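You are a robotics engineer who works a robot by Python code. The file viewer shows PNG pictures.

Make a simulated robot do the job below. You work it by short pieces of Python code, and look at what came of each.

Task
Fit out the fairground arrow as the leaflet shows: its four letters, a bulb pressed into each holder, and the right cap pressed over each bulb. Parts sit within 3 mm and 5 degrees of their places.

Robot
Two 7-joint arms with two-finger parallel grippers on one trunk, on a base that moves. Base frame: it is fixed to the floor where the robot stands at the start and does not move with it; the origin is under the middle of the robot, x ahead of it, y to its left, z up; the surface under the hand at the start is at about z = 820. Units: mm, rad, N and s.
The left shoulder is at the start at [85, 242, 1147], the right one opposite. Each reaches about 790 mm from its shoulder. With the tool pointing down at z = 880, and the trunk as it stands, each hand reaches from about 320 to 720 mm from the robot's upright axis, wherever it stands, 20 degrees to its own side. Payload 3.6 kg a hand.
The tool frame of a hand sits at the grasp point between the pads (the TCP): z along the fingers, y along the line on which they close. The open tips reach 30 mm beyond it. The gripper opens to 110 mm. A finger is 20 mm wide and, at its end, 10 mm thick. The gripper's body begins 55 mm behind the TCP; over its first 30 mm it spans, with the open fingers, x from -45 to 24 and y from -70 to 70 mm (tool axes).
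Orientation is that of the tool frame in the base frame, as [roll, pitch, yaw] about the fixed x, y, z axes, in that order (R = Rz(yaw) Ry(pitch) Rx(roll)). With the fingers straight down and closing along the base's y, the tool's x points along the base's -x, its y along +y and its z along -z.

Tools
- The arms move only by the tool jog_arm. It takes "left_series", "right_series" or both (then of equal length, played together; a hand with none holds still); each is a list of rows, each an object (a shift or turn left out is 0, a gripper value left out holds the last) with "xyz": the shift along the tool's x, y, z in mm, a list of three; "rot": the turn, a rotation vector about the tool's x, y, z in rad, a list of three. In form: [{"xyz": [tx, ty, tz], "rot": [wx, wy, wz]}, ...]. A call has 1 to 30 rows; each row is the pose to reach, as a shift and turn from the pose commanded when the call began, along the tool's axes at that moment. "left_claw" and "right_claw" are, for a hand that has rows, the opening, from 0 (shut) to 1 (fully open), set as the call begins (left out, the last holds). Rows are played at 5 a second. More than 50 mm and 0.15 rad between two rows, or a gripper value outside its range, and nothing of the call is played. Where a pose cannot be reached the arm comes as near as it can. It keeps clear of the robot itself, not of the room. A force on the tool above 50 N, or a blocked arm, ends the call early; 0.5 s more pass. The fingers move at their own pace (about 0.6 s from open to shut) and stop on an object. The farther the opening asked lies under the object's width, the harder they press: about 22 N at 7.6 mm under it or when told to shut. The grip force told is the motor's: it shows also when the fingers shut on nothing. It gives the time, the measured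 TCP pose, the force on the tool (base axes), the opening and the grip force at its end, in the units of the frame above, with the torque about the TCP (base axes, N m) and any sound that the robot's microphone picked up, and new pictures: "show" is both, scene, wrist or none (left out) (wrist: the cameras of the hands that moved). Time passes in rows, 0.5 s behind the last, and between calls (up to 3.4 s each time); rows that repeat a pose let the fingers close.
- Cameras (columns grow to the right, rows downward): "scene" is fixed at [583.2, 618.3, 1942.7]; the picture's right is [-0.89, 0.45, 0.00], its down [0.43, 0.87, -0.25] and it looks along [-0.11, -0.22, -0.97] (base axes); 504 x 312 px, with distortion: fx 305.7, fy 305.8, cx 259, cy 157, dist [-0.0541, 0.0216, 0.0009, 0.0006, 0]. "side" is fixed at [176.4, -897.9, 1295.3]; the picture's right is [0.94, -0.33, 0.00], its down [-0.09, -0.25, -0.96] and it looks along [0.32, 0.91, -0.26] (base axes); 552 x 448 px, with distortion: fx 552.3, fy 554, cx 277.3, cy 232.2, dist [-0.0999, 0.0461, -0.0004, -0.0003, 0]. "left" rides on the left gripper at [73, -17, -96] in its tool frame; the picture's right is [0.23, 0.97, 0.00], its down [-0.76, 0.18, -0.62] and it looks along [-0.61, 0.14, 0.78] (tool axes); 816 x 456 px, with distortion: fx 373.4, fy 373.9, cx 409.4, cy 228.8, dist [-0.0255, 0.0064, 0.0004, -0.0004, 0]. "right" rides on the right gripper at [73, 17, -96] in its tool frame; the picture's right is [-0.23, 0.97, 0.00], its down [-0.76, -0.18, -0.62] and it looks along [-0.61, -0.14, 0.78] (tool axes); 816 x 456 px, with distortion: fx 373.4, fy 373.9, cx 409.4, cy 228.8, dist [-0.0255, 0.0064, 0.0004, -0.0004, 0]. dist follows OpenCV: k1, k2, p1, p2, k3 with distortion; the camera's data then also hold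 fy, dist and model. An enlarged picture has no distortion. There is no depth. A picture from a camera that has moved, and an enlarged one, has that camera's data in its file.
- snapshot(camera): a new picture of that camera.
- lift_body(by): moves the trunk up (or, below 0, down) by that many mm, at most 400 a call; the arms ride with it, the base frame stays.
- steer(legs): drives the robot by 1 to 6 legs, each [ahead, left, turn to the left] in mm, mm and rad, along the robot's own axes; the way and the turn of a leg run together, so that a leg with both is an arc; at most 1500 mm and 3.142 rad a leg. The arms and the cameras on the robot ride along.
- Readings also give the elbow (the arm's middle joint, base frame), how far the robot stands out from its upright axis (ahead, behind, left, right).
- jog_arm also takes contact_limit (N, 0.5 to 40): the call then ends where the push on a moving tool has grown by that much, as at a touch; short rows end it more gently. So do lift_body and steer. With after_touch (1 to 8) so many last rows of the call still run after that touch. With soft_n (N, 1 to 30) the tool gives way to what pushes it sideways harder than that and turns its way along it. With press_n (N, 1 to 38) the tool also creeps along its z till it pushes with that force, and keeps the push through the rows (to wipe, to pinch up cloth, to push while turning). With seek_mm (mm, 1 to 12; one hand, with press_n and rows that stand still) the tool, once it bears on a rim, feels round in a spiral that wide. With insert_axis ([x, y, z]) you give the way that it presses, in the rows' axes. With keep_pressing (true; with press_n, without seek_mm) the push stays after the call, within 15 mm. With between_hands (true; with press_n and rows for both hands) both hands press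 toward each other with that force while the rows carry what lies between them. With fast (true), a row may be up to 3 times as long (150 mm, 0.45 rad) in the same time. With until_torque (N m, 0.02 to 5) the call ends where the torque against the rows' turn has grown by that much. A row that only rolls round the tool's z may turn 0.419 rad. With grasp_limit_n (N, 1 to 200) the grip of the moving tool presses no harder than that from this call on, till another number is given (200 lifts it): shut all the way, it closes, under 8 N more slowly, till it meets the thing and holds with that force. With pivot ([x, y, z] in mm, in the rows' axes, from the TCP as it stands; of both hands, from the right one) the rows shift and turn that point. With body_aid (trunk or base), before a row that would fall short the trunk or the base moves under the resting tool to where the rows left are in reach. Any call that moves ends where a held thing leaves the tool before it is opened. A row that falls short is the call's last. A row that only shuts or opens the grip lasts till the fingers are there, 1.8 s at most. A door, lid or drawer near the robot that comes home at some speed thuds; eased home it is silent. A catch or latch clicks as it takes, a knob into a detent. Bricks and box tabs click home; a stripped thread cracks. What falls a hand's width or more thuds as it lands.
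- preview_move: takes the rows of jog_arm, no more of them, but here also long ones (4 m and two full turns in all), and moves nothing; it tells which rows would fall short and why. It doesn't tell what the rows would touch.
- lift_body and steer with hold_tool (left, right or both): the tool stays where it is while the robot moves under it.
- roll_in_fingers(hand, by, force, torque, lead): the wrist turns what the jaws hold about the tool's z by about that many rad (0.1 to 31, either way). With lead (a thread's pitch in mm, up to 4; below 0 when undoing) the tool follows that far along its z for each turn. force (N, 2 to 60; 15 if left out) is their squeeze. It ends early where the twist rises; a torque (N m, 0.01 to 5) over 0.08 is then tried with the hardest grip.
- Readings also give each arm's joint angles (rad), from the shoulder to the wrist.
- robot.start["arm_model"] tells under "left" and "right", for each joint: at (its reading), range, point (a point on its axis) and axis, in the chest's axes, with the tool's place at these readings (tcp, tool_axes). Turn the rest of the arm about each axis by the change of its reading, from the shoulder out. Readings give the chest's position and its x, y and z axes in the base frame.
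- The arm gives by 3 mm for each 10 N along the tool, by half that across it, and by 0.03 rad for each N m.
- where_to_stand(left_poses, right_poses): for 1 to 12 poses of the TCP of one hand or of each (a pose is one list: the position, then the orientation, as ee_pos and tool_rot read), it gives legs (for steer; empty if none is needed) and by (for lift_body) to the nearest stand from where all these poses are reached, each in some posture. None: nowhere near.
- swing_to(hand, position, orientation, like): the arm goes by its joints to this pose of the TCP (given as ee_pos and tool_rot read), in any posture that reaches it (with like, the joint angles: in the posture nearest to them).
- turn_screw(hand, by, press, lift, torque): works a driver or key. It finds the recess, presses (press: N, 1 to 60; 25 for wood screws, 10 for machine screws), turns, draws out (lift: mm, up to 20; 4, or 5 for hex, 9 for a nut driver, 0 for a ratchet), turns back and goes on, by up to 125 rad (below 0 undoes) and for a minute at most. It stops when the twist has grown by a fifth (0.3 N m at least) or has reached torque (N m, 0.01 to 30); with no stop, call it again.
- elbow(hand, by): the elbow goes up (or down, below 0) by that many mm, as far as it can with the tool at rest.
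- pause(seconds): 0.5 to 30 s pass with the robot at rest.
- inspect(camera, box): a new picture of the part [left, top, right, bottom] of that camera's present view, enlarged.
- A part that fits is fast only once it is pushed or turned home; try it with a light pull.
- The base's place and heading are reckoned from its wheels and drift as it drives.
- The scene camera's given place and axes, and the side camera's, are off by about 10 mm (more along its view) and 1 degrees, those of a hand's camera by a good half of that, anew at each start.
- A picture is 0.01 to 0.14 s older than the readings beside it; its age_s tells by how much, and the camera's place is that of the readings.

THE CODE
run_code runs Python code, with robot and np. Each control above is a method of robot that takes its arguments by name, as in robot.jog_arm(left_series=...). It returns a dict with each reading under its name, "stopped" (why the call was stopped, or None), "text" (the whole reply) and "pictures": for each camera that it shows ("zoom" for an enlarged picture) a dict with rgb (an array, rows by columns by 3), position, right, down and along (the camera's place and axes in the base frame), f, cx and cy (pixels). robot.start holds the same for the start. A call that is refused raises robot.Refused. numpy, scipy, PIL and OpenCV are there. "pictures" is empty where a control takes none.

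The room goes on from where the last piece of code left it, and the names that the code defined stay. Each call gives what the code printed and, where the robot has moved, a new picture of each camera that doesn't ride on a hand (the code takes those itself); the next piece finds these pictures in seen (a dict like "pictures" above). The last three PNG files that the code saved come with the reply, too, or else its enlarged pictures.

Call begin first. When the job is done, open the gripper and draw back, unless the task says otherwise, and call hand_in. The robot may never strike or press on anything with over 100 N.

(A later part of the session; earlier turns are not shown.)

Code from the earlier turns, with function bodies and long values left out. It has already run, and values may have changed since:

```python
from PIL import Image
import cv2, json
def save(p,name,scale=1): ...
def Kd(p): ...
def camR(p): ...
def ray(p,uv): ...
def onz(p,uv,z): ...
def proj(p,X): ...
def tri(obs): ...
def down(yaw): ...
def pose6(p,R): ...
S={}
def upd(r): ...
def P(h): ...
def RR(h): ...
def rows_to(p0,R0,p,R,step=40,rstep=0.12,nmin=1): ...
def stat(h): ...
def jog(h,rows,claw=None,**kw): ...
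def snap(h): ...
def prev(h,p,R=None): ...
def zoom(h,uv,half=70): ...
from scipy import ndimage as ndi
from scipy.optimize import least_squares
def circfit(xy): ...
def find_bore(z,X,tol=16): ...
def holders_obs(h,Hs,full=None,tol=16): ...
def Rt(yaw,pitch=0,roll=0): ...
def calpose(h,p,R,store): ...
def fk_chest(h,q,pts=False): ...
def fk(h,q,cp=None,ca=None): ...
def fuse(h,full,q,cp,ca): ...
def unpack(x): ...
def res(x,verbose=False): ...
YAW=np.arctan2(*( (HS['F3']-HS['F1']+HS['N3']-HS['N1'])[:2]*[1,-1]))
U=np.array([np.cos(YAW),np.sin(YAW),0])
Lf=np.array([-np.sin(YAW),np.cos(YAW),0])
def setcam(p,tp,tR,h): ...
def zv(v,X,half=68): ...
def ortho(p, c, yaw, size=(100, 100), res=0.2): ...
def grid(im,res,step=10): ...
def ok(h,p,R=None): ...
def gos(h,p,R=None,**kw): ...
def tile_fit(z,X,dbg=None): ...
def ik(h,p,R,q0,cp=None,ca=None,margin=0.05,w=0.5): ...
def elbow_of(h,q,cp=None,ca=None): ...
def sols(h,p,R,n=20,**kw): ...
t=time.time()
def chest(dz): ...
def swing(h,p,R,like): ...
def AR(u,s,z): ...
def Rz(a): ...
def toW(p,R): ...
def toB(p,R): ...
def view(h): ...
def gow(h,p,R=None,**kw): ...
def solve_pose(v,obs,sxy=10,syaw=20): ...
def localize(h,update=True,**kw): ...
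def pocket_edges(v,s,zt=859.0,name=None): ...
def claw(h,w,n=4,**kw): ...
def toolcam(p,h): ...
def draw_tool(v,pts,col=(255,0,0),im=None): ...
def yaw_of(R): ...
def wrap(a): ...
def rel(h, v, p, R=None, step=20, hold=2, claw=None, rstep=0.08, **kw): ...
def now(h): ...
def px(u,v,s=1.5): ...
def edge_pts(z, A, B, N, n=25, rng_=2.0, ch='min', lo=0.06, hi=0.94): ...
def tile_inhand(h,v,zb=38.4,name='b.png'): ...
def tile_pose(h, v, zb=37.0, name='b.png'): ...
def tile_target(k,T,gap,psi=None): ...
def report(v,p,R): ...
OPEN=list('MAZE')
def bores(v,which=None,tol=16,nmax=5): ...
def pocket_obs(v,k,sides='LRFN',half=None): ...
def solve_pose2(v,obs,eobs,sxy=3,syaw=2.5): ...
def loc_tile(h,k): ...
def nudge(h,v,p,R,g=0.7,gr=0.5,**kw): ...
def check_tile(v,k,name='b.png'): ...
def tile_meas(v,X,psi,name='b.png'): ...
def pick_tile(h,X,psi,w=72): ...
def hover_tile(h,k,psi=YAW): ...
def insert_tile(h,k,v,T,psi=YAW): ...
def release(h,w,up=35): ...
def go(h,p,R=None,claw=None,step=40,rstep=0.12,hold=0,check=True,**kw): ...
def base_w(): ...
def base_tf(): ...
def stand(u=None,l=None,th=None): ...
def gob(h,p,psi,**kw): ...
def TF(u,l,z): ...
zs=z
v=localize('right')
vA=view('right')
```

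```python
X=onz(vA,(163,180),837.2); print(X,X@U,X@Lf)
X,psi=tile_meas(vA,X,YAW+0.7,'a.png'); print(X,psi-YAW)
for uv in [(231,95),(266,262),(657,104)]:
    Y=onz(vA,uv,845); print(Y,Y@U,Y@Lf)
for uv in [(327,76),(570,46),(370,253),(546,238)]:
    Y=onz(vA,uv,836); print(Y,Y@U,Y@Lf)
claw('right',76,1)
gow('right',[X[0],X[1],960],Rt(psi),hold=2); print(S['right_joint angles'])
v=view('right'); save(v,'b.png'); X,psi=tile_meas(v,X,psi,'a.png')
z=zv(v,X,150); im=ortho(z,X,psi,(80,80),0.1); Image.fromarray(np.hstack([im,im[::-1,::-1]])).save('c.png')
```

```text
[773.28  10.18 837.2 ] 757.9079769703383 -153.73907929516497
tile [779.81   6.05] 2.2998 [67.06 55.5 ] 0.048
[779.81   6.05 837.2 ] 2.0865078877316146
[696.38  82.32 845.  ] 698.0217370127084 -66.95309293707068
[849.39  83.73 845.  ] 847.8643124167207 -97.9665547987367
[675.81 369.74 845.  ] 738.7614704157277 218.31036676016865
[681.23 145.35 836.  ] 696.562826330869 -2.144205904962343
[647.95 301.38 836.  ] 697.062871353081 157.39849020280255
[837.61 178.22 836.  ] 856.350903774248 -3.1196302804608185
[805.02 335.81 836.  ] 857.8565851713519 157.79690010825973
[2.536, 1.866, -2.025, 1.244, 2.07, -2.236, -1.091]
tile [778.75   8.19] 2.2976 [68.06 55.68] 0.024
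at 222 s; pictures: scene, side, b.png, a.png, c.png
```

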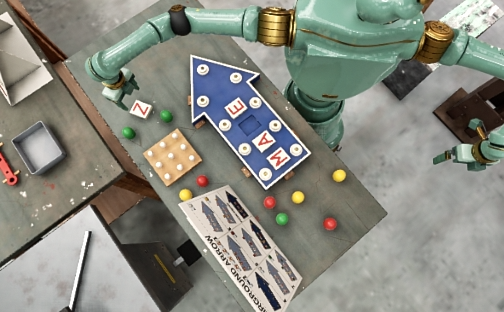

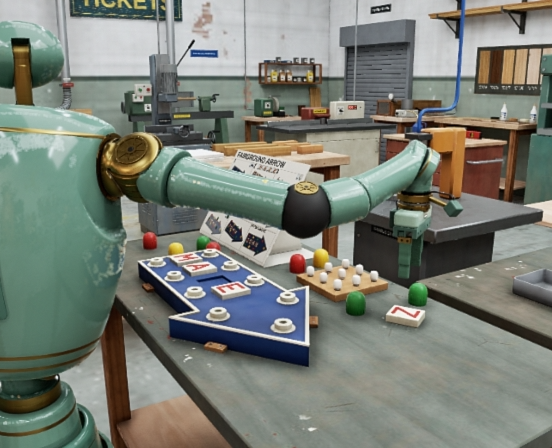

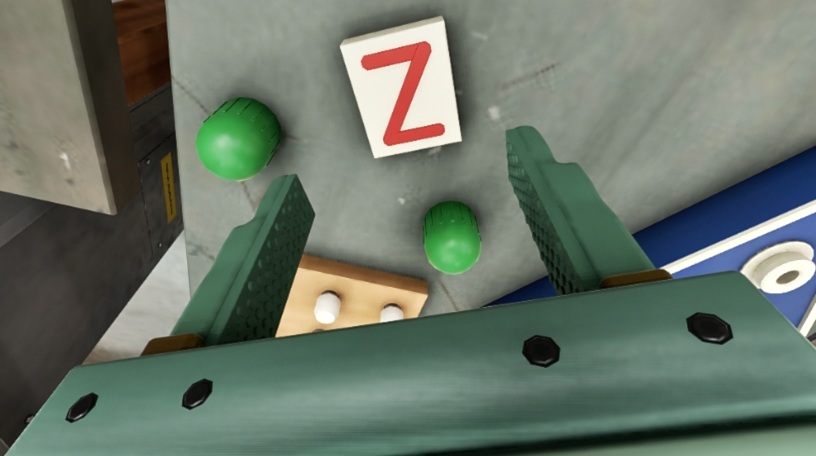

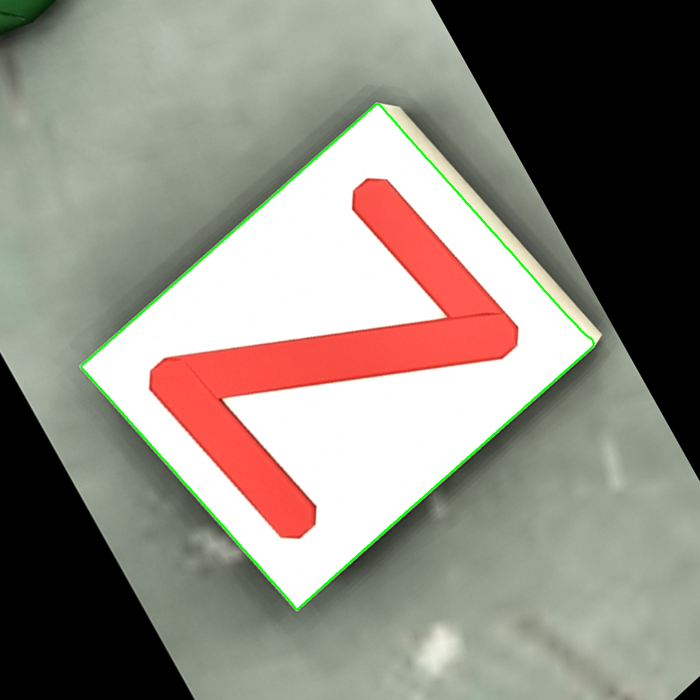

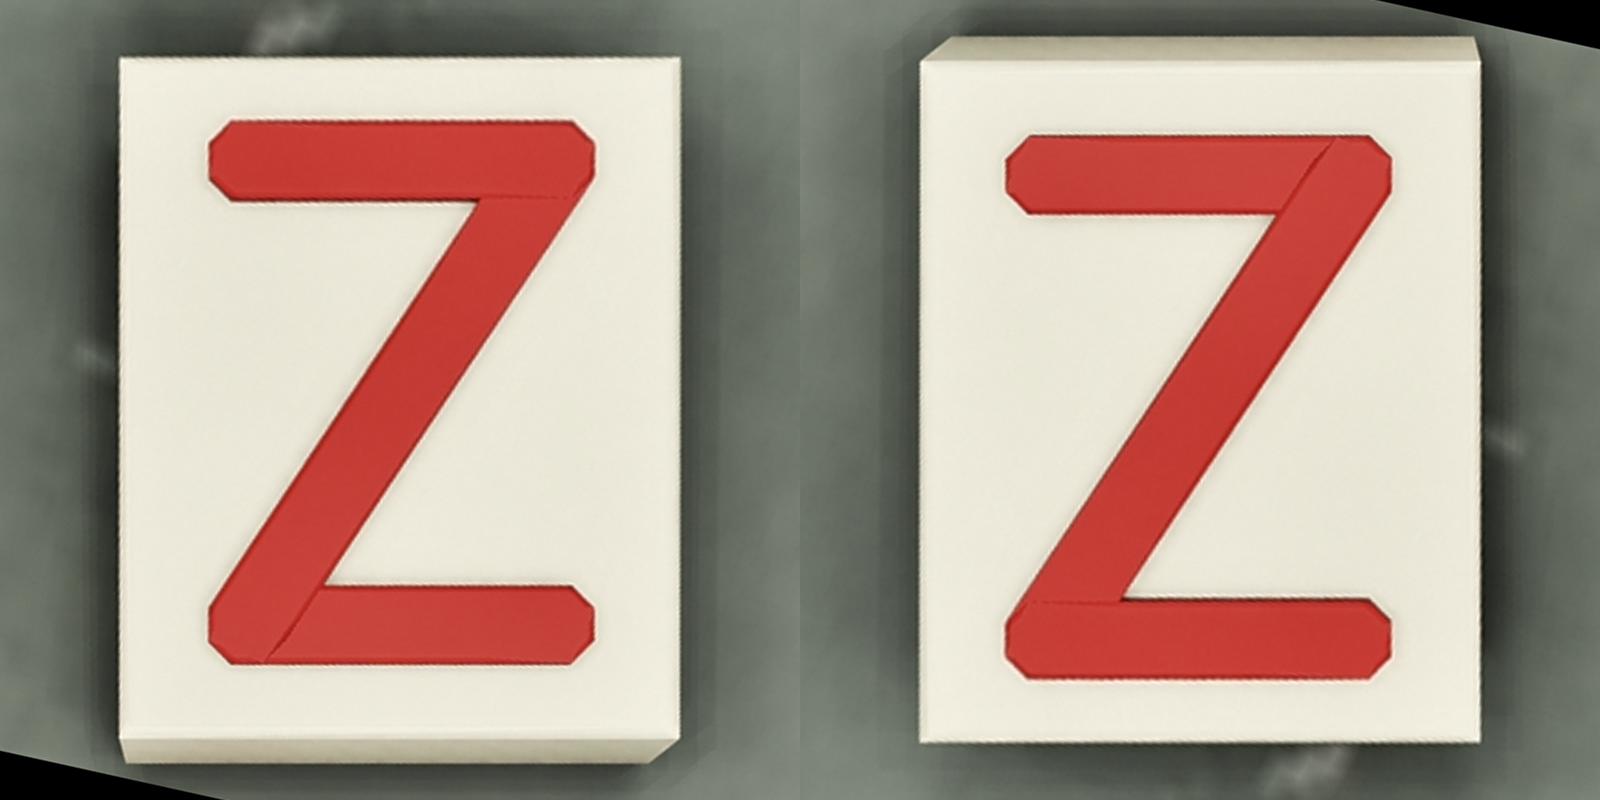

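```python
gow('right',[X[0],X[1],960],Rt(0.7))
gow('right',[X[0],X[1],950],Rt(psi-np.pi)); print(S['right_joint angles'],S['right_elbow'])
pick_tile('right',X,psi-np.pi)
```

```text
[2.054, 1.824, -1.766, 1.25, 2.14, -2.009, 1.962] [499.4, -96.8, 1124.4]
tile [777.41   6.15] -0.842 [67.04 55.3 ] 0.034
tile [778.12   6.02] -0.8428 [67.22 55.3 ] 0.073
[-0.71 -0.6  21.7 ]
right p=[773.3  -5.3 858.5] rot=[-3.137, 0.0, 2.282] F=[0.1, 0.3, 0.4] w=54.9 gf=22.1 stop=None
right p=[775.3  -4.8 948.8] rot=[-3.14, -0.002, 2.284] F=[0.1, 0.1, -1.0] w=54.9 gf=22.1 stop=None
at 237 s; pictures: scene, side, b.png, a.png, c.png
```

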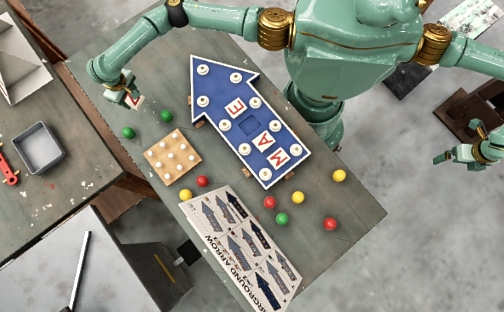

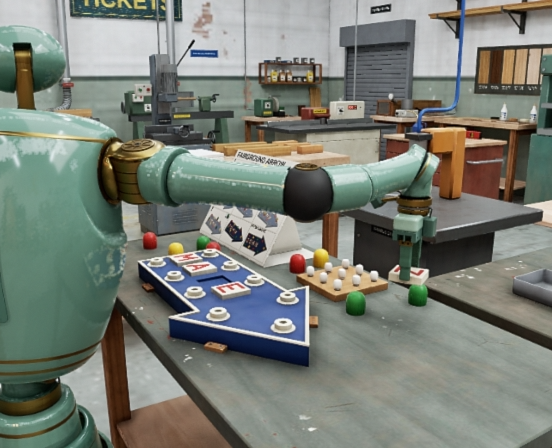

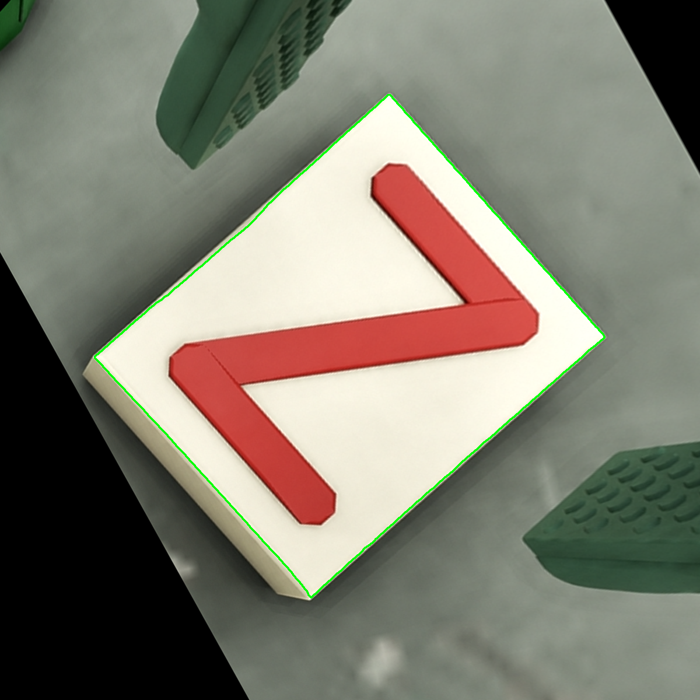

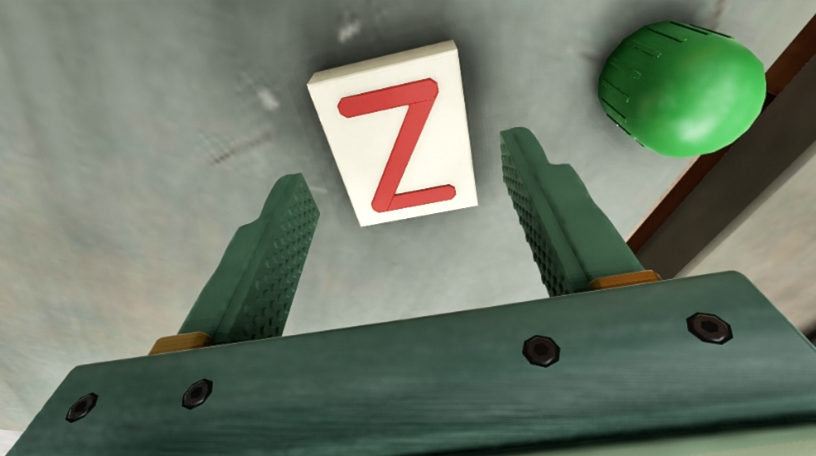

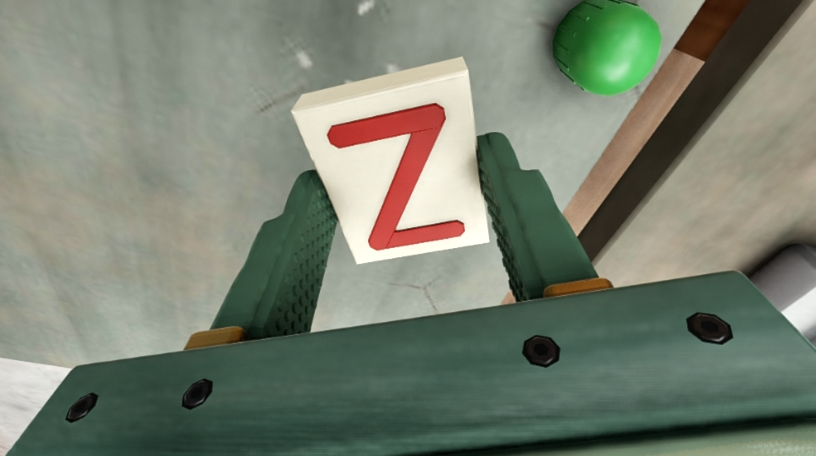

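```python
gow('right',TF(660,40,980),Rt(YAW+0.3))
gow('right',TF(610,180,980),Rt(YAW+0.7))
stand(None,None,0.1)
gow('right',AR(-10,200,975),Rt(YAW),hold=2); print(S['right_joint angles'])
v=localize('right')
v,T=hover_tile('right','Z')
```

```text
base (u,l,th) [ 49.95 159.02   0.09] [472.0, 322.0, 605.0, 613.0]
[1.936, 0.391, -1.656, 1.977, 2.269, -1.796, 2.224]
loc [('N4', 7.04), ('F1', 7.0), ('F4', 7.0)] corr [-0.42 -1.48  0.47 -0.48  1.26 -5.19] res 0.029
{'t': array([2.81, 0.84, 0.  ]), 'a': np.float64(0.00826638913386342)}
tile in hand [ 0.3  -0.63 37.8 ] -0.0004 res 0.028 145
   [('F3', 7.01)]
   corr [ 0.12  0.04  0.41 -0.08 -0.18  0.25] bore res [0.   0.01] {'ZN': (-0.03, 11)}
off u,l,z [-1.11  0.18  0.68] rot mrad [ 2.22 -0.36 -2.34]
   []
   corr [-0.28 -0.06 -0.01 -0.02 -0.    0.33] bore res [] {'ZN': (-0.03, 12)}
off u,l,z [ 0.68 -0.32  0.93] rot mrad [-2.94  3.64  3.1 ]
   []
   corr [-0.26 -0.06 -0.    0.01  0.   -0.16] bore res [] {'ZN': (0.0, 10)}
off u,l,z [-0.53  0.03 -0.17] rot mrad [-2.56  3.38  2.71]
   []
   corr [ 0.11  0.02  0.    0.01  0.   -0.22] bore res [] {'ZN': (0.0, 12)}
off u,l,z [ 0.28 -0.17  0.17] rot mrad [-2.52  4.24  2.94]
at 250 s; pictures: scene, side, c.png, b.png, a.png
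```

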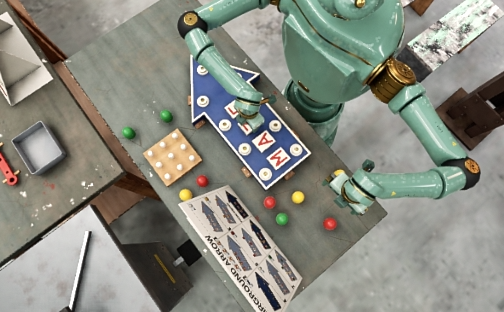

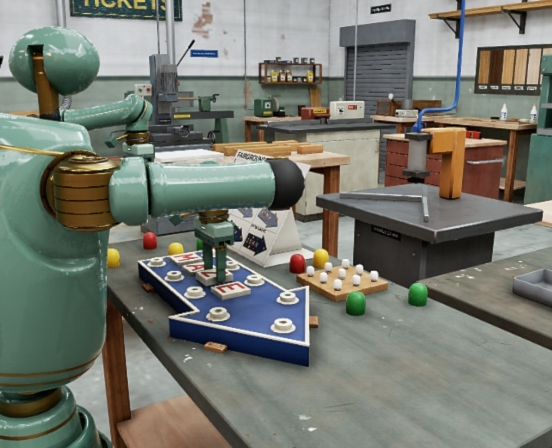

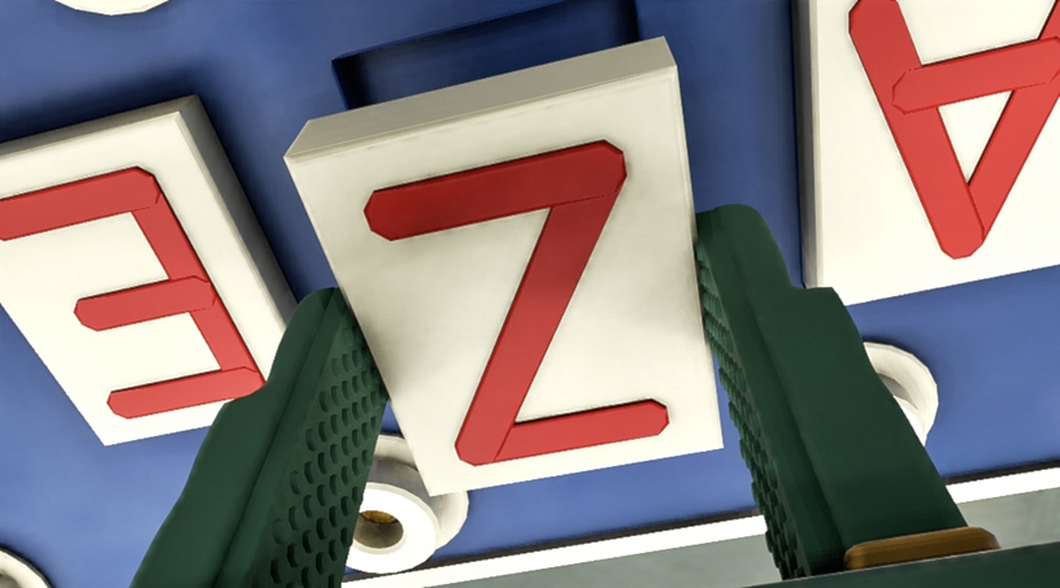

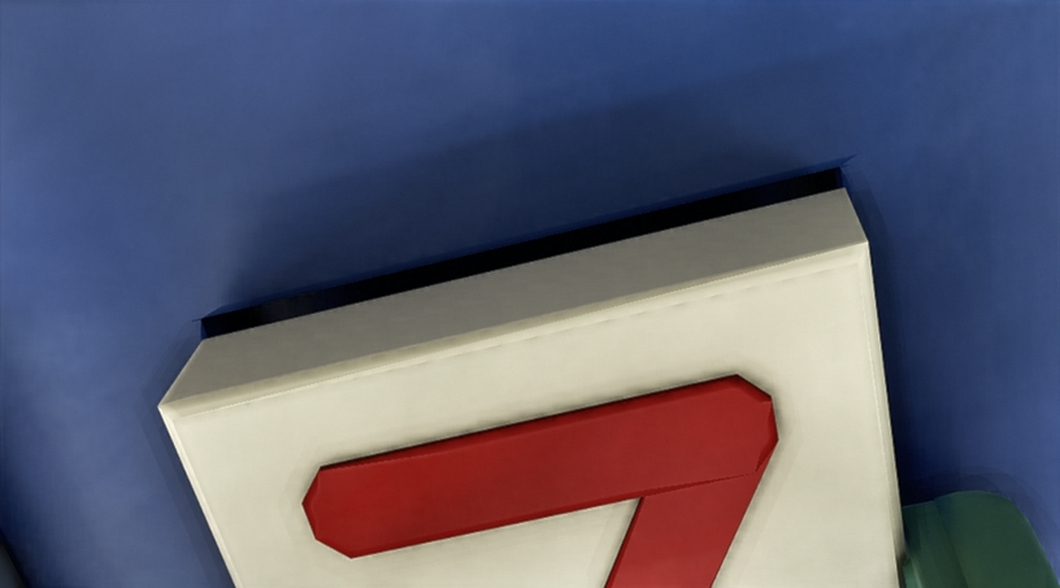

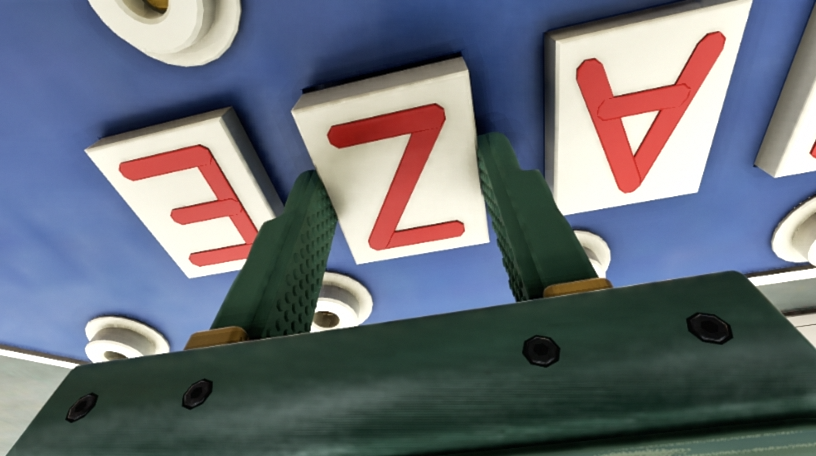

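```python
eo,z=pocket_obs(v,'Z','N',130)
pc=[onz(z,px(*uv,1.3),859.3) for uv in((202,321),(839,168))]; tc=[onz(z,px(*uv,1.3),863.4) for uv in((204,340),(846,189))]
d=(tc[0]+tc[1]-pc[0]-pc[1])/2; print(d@U,d@Lf,np.linalg.norm(pc[0]-pc[1]),np.linalg.norm(tc[0]-tc[1]))
v,dz=insert_tile('right','Z',v,T)
if dz<-4:
    release('right',65); OPEN.remove('Z')
    gow('right',AR(-40,183,1000),Rt(YAW),claw=1,hold=2)
    v=localize('right'); save(v,'a.png'); check_tile(v,'Z','b.png')
```

```text
0.6263909128177063 0.4935922864707735 56.95995625050974 56.03865820781888
right p=[429.5 261.1 898.9] rot=[-3.139, -0.003, -2.934] F=[-0.3, 0.0, 0.0] w=54.9 gf=22.0 stop=stopped in row 3 (right hand): the force on the tool changed by as much as was asked; the commanded pose now lies on the row's line, as far along as the tool got
   []
   corr [ 0.28  0.06  0.    0.01  0.   -0.12] bore res [] {'ZN': (-0.01, 11)}
off u,l,z [-0.    0.48  1.19] rot mrad [-2.3   3.24  2.68]
at 252 s; pictures: scene, side, b.png, a.png
```

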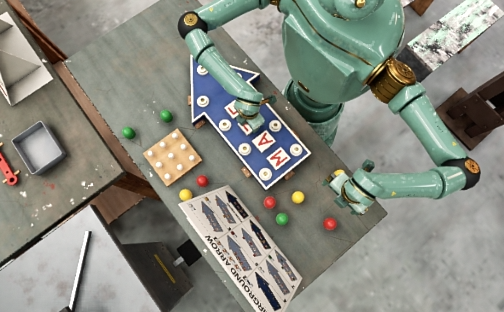

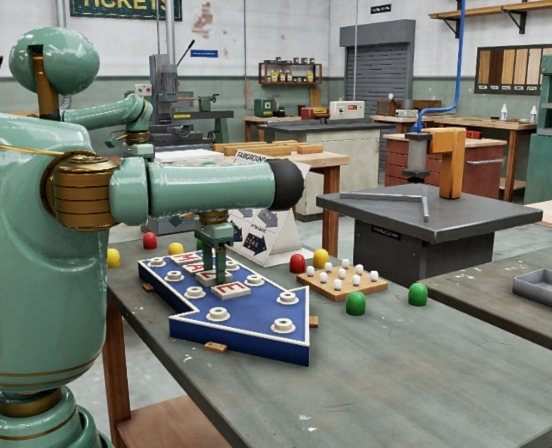

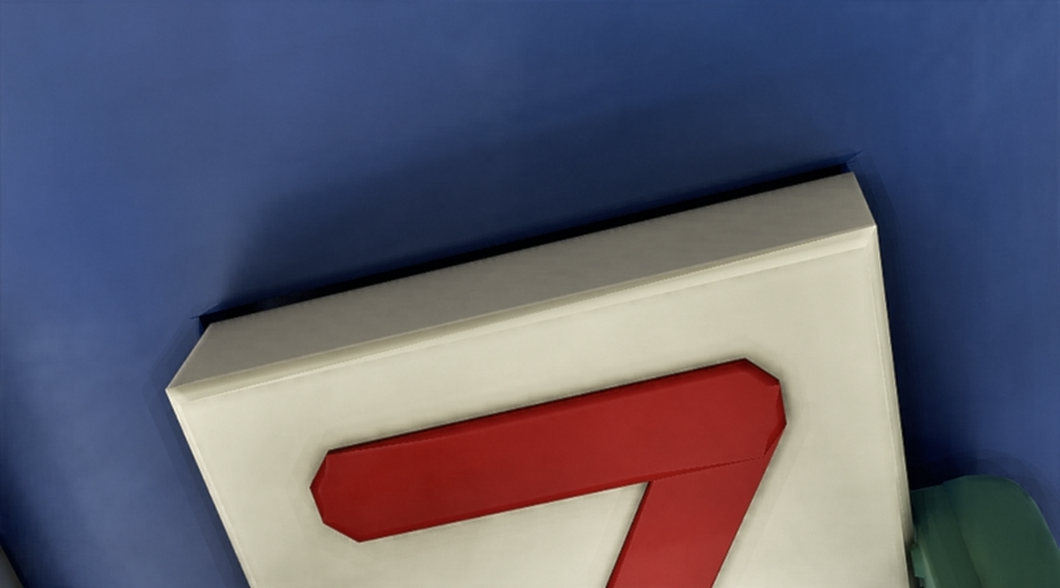

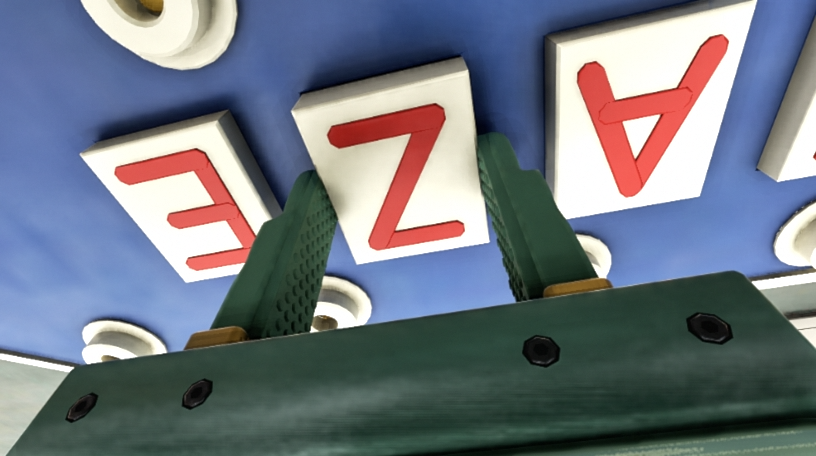

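```python
rel('right',v,v['tp']-0.8*Lf+[0,0,0.3],step=2)
v=loc_tile('right','Z'); p,R=tile_target('Z',T,0); report(v,p,R)
r=rel('right',v,v['tp']-[0,0,10],step=1.2,hold=0,contact_limit=5); print(stat('right'))
v=loc_tile('right','Z'); report(v,p,R); dz=(v['tp']-p)[2]
if dz<-4:
    release('right',65); OPEN.remove('Z')
    gow('right',AR(-40,183,1000),Rt(YAW),claw=1,hold=2)
    v=localize('right'); save(v,'a.png'); check_tile(v,'Z','b.png')
```

```text
[]
   corr [ 0.38  0.08  0.    0.   -0.   -0.01] bore res [] {'ZN': (0.01, 1)}
off u,l,z [ 0.12 -0.92  1.42] rot mrad [-2.15  3.09  2.45]
right p=[428.4 259.8 891.3] rot=[-3.141, -0.001, -2.936] F=[0.8, 1.8, -0.8] w=54.9 gf=22.2 stop=stopped in row 9 (right hand): the force on the tool changed by as much as was asked; the commanded pose now lies on the row's line, as far along as the tool got
   []
   corr [ 1.39  0.29  0.01  0.   -0.01 -0.02] bore res [] {'ZN': (0.02, 1)}
off u,l,z [ 0.17 -1.24 -5.56] rot mrad [-1.2   1.63  0.54]
right p=[427.9 259.8 891.2] rot=[-3.141, -0.001, -2.936] F=[0.0, -0.5, 0.1] w=65.0 gf=0.0 stop=None
loc [('N3', 7.05), ('F3', 7.04), ('N4', 7.04)] corr [-0.41 -0.74  0.45 -1.19  0.67 -0.72] res 0.019
{'t': array([2.21, 0.38, 0.  ]), 'a': np.float64(0.007544495975248692)}
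Z 0 -34 -0.1 -0.3 25
Z 0 34 0.86 0.02 25
Z 1 28 -0.18 -0.0 25
Z 1 -28 0.78 0.04 25
at 258 s; pictures: scene, side, a.png, b.png
```

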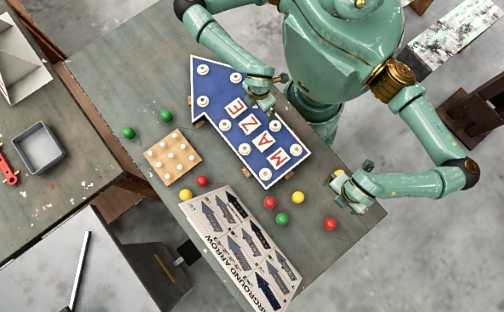

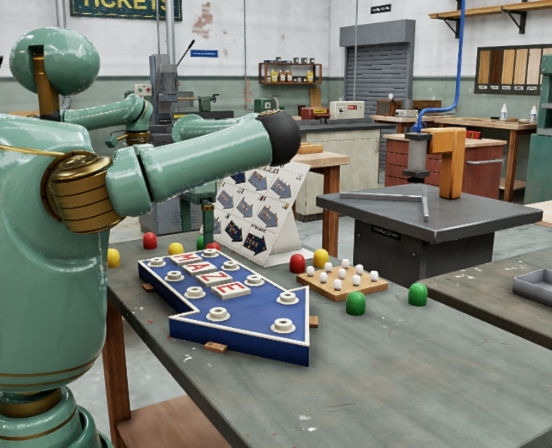

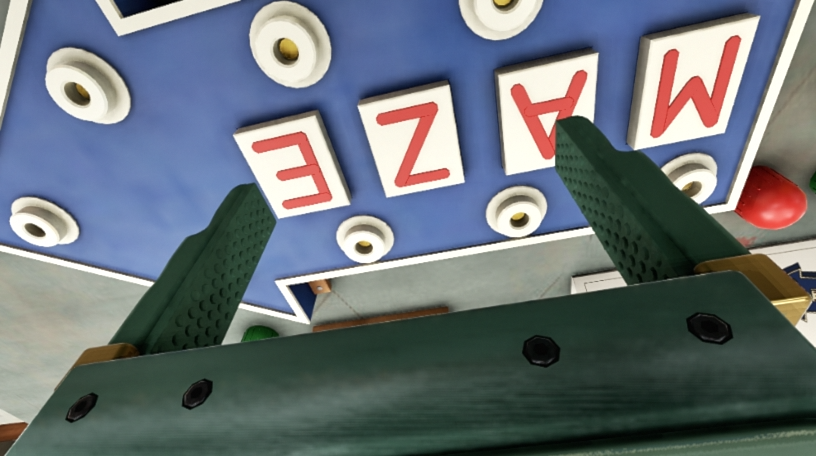

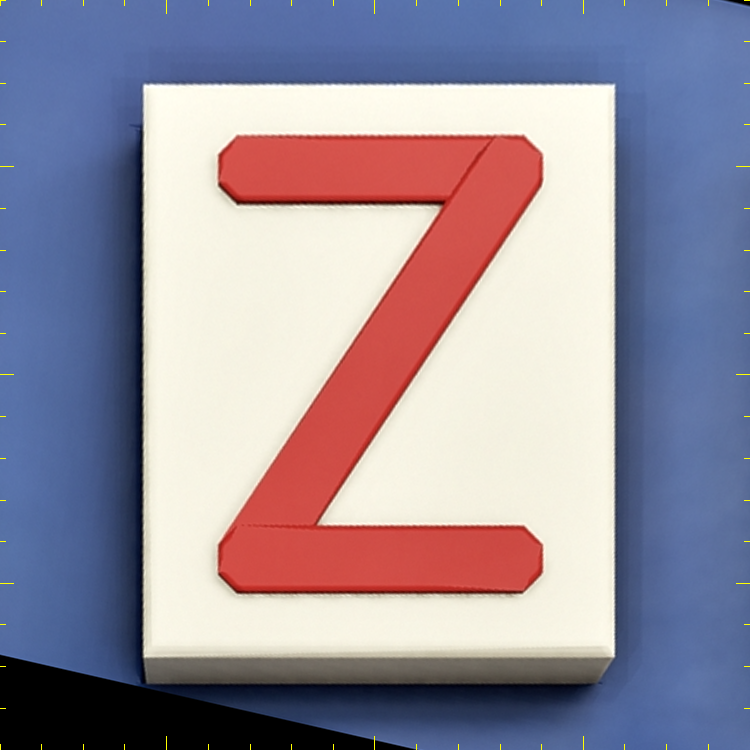

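```python
gob('right',[470,-300,1000],-0.3)
stand(None,None,0.785)
gow('right',TF(600,70,1000),Rt(YAW+2.2),hold=2)
v=localize('right')
gow('right',TF(680,78,960),Rt(YAW),hold=2)
vA=view('right'); save(vA,'a.png'); zA=zv(vA,TF(721,78,850),68); save(zA,'b.png')
zA2=zv(vA,TF(777,78,850),68); save(zA2,'c.png')
print(vA['position']@U,vA['position']@Lf,vA['position'][2])
```

```text
base (u,l,th) [ 48.87 156.27   0.78] [520.0, 319.0, 604.0, 570.0]
loc [('F3', 7.05), ('N4', 7.0), ('F2', 7.03)] corr [ 0.59  6.53 -0.24 -0.01 -0.17 13.73] res 0.002
{'t': array([ 5.55, -0.9 ,  0.  ]), 'a': np.float64(0.02127776434975162)}
610.1454280104329 94.62085905504455 1052.8529680970703
at 271 s; pictures: scene, side, a.png, b.png, c.png
```

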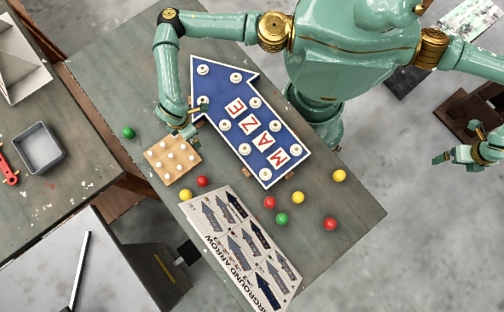

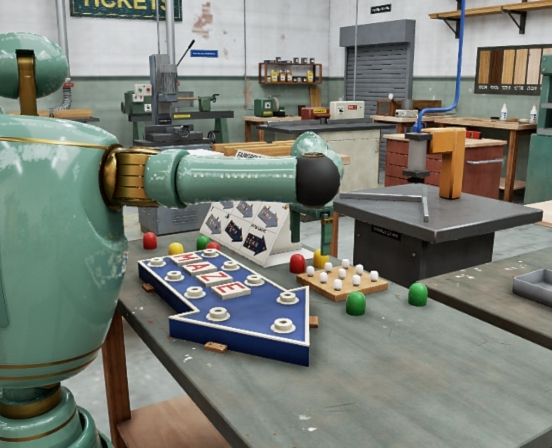

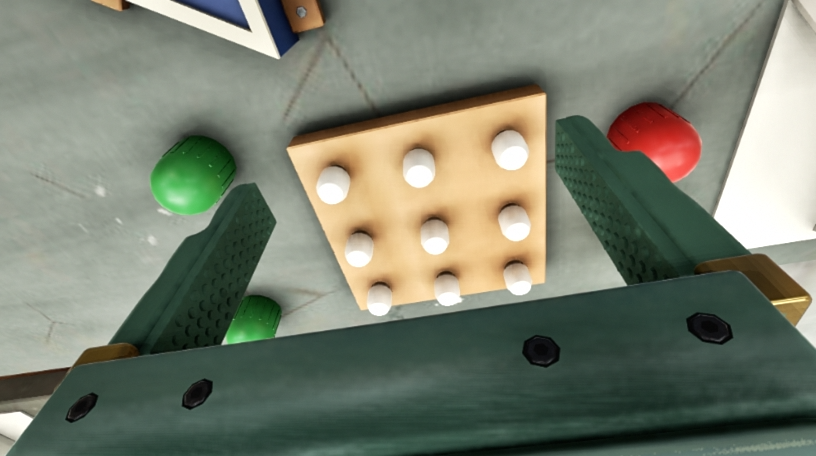

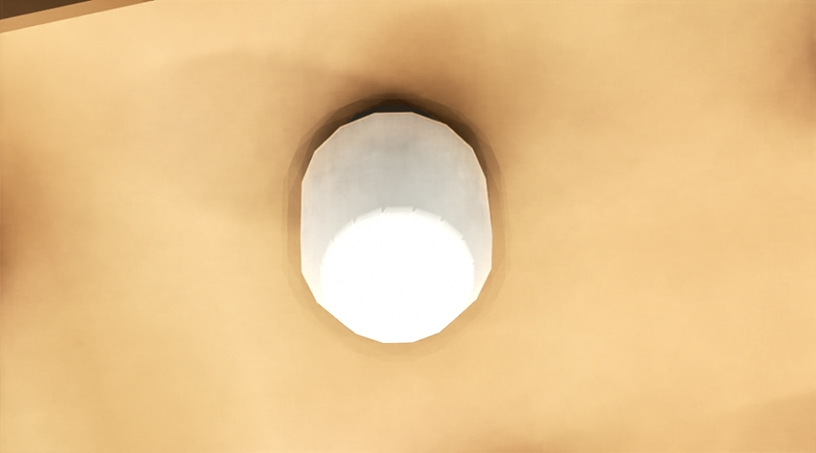

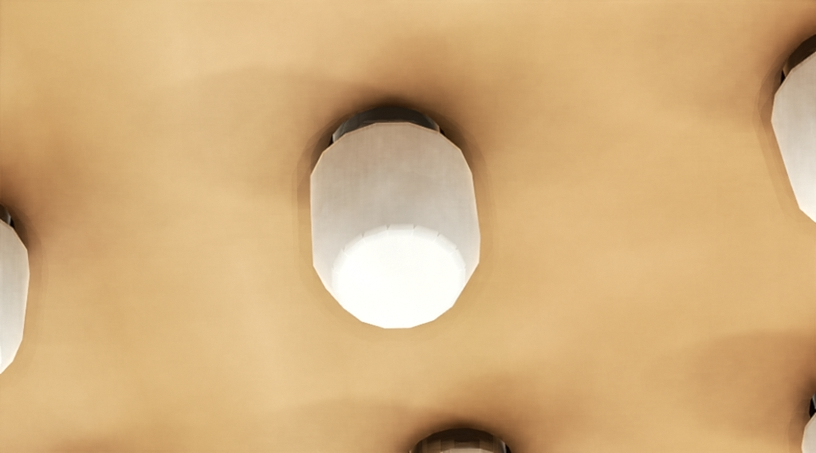

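```python
def white_contour(z,X,thr=None):
    im=cv2.GaussianBlur(z['rgb'].astype(np.float32),(0,0),0.8)
    sat=(im[...,0]-im[...,2])/(im[...,0]+10); m=(sat<0.2)&(im.min(2)>90)
    m=ndi.binary_fill_holes(ndi.binary_opening(m,iterations=2)); lab,k=ndi.label(m); u=proj(z,X).round().astype(int)
    mk=lab==lab[u[1],u[0]]
    if lab[u[1],u[0]]==0: return None
    return max(cv2.findContours(mk.astype(np.uint8),cv2.RETR_EXTERNAL,cv2.CHAIN_APPROX_NONE)[0],key=len)[:,0].astype(float)
def sil_res(cam,rays,xy,zs,rs):
    Q=cam[None,None,:2]+rays[:,None,:2]*((zs[None,:]-cam[2])/rays[:,2:3])[...,None]
    d=np.linalg.norm(Q-xy,axis=2)-rs
    return d.min(1)*np.abs(rays[:,2])**0.5
BG={(i,j):TF(777+56*(i-1),78+56*(j-1),850) for i in range(3) for j in range(3)}
def bulb_sils(v,keys):
    out=[]
    for k in keys:
        uv=proj(v,BG[k])
        if not(20<uv[0]<796 and 20<uv[1]<300): continue
        z=zv(v,BG[k],68); c=white_contour(z,BG[k])
        if c is None or len(c)<200 or len(c)>1500: continue
        out.append((k,z['position'],ray(z,c[::6])))
    return out
SIL=bulb_sils(vA,[(0,0),(0,1),(0,2),(1,0),(1,1),(1,2)])
gow('right',TF(777,-30,940),Rt(YAW+1.57),hold=2); vB=view('right'); SIL+=bulb_sils(vB,[(0,0),(1,0),(2,0),(0,1),(1,1),(2,1)])
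gow('right',TF(790,78,960),Rt(YAW+1.57),hold=2); vC=view('right'); SIL+=bulb_sils(vC,list(BG))
keys=sorted(BG)
def prof(q):
    zk=np.array([q[0],q[1],q[2],q[3]]); rk=np.array([q[4],q[5],q[5],q[6]]); zs=np.concatenate([np.linspace(zk[i],zk[i+1],14) for i in range(3)])
    return zs,np.concatenate([np.linspace(rk[i],rk[i+1],14) for i in range(3)])
def f(x):
    zs,rs=prof(x[:7]); return np.concatenate([sil_res(c,r,x[7+2*keys.index(k):9+2*keys.index(k)],zs,rs) for k,c,r in SIL])
o=least_squares(f,np.r_[841,844,855,862,7.5,9.5,7.5,np.concatenate([BG[k][:2] for k in keys])],loss='cauchy',f_scale=0.2)
print(o.x[:7],np.median(abs(o.fun)),len(SIL))
BP=o.x[:7].copy()
for i,k in enumerate(keys): BG[k]=np.r_[o.x[7+2*i:9+2*i],852]; print(k,round(BG[k]@U,2),round(BG[k]@Lf,2))
save(vB,'a.png'); save(vC,'b.png'); save(zv(vB,BG[(1,2)],68),'c.png')
```

```text
[843.89 846.28 857.86 860.45   8.54   9.39   8.23] 0.22317539190130897 18
(0, 0) 720.66 21.95
(0, 1) 720.67 77.9
(0, 2) 720.51 132.83
(1, 0) 775.52 21.98
(1, 1) 775.4 77.93
(1, 2) 775.36 132.87
(2, 0) 830.47 22.42
(2, 1) 830.05 78.02
(2, 2) 830.08 132.98
at 276 s; pictures: scene, side, a.png, b.png, c.png
```

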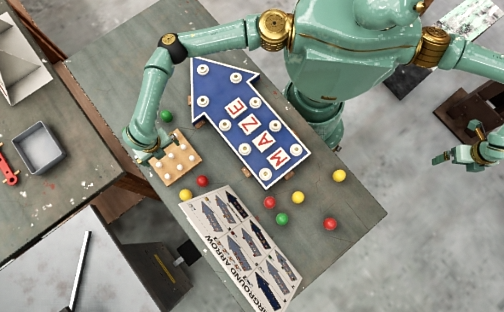

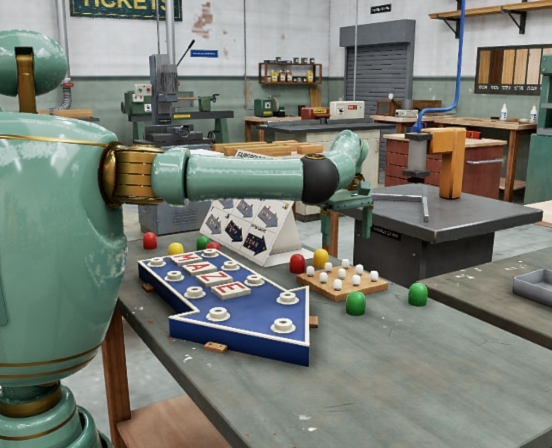

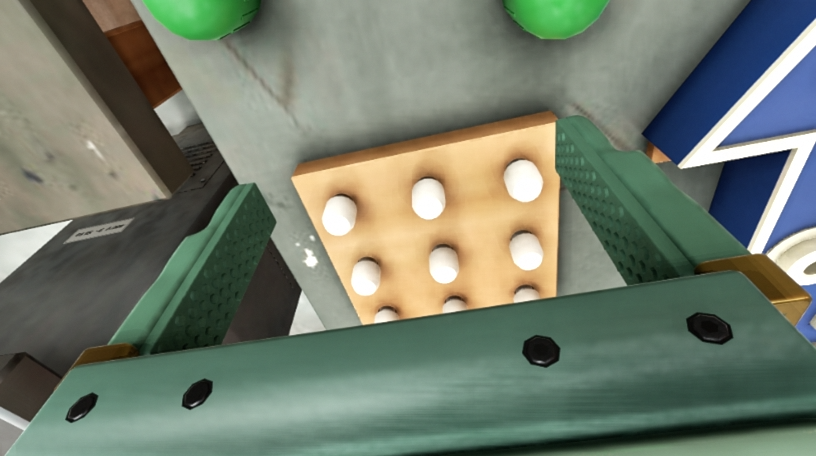

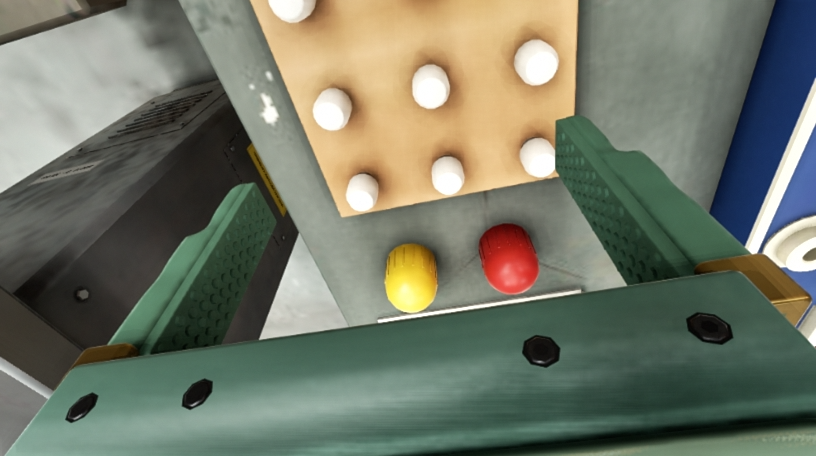

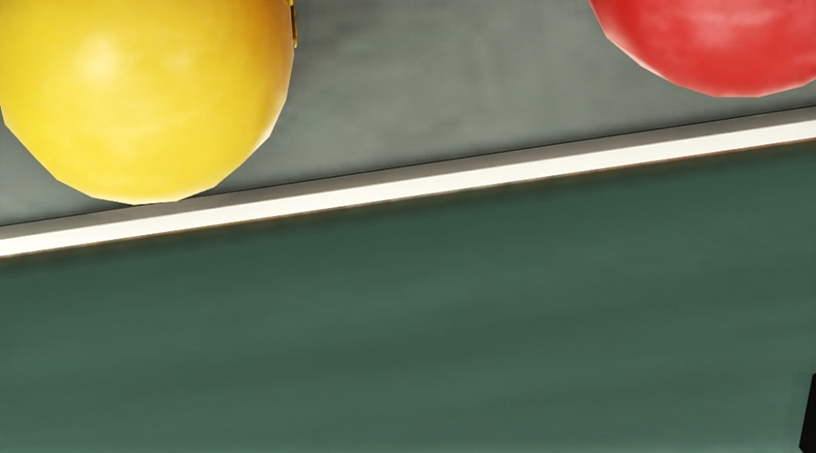

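```python
BZ,BRr=prof(BP)
def bulb_meas(v,X):
    z=zv(v,X,max(68,int(373*38/np.linalg.norm(X-v['position'])))); c=white_contour(z,X); rays=ray(z,c[::4])
    o=least_squares(lambda q:sil_res(z['position'],rays,q,BZ,BRr),X[:2],loss='cauchy',f_scale=0.2)
    im=z['rgb'].copy(); cv2.polylines(im,[c.astype(np.int32)],True,(0,255,0),1); Image.fromarray(im).save('b.png')
    print('bulb',o.x-X[:2],np.median(abs(o.fun)).round(2)); assert np.median(abs(o.fun))<0.5
    return np.r_[o.x,X[2]]
def pick_bulb(h,k,psi):
    X=BG[k].copy(); claw(h,40,1)
    gow(h,[X[0],X[1],935],Rt(psi),hold=2); v=view(h); X=bulb_meas(v,X)
    nudge(h,v,np.r_[X[:2],900],Rt(psi),g=0.9,step=12); v=view(h); X=bulb_meas(v,X)
    nudge(h,v,np.r_[X[:2],884],Rt(psi),g=0.7,step=6,contact_limit=4); assert not S['stopped']; v=view(h); X=bulb_meas(v,X)
    nudge(h,v,np.r_[X[:2],874],Rt(psi),g=0.7,step=5,contact_limit=4); assert not S['stopped']; v=view(h); X=bulb_meas(v,X); d=v['tR'].T@(X-v['tp']); print('bulb in tool',d)
    if np.linalg.norm(d[:2])>1.3 or abs(v['tp'][2]-874)>1.2:
        nudge(h,v,np.r_[X[:2],874],Rt(psi),g=0.6,gr=0,step=5); v=view(h); X=bulb_meas(v,X); print('bulb in tool',v['tR'].T@(X-v['tp']))
    claw(h,0,6,grasp_limit_n=15); print(stat(h)); assert 15<S[h+'_grip_width']<21
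    v=view(h); zg=v['tp'][2]
    r=rel(h,v,v['tp']+[0,0,24],step=3,hold=0,contact_limit=10); print(stat(h)); assert not S['stopped']
    gow(h,[X[0],X[1],955],hold=1); return zg
zg=pick_bulb('right',(0,2),YAW+0.4)
v=view('right'); save(v,'a.png'); t=toolcam(v,'right'); z=toolcam(zoom('right',proj(t,[0,0,30]),75),'right'); save(z,'c.png',1.5); zb_=z
```

```text
bulb [-0.11 -0.66] 0.1
bulb [-0.47 -0.36] 0.15
bulb [0.47 1.65] 0.51
Traceback (most recent call last):
  File "code58", line 21, in <module>
    zg=pick_bulb('right',(0,2),YAW+0.4)
  File "code58", line 13, in pick_bulb
    nudge(h,v,np.r_[X[:2],884],Rt(psi),g=0.7,step=6,contact_limit=4); assert not S['stopped']; v=view(h); X=bulb_meas(v,X)
                                                                                                            ~~~~~~~~~^^^^^
  File "code58", line 7, in bulb_meas
    print('bulb',o.x-X[:2],np.median(abs(o.fun)).round(2)); assert np.median(abs(o.fun))<0.5
                                                                   ^^^^^^^^^^^^^^^^^^^^^^^^^
AssertionError
at 282 s; pictures: scene, side, b.png
```

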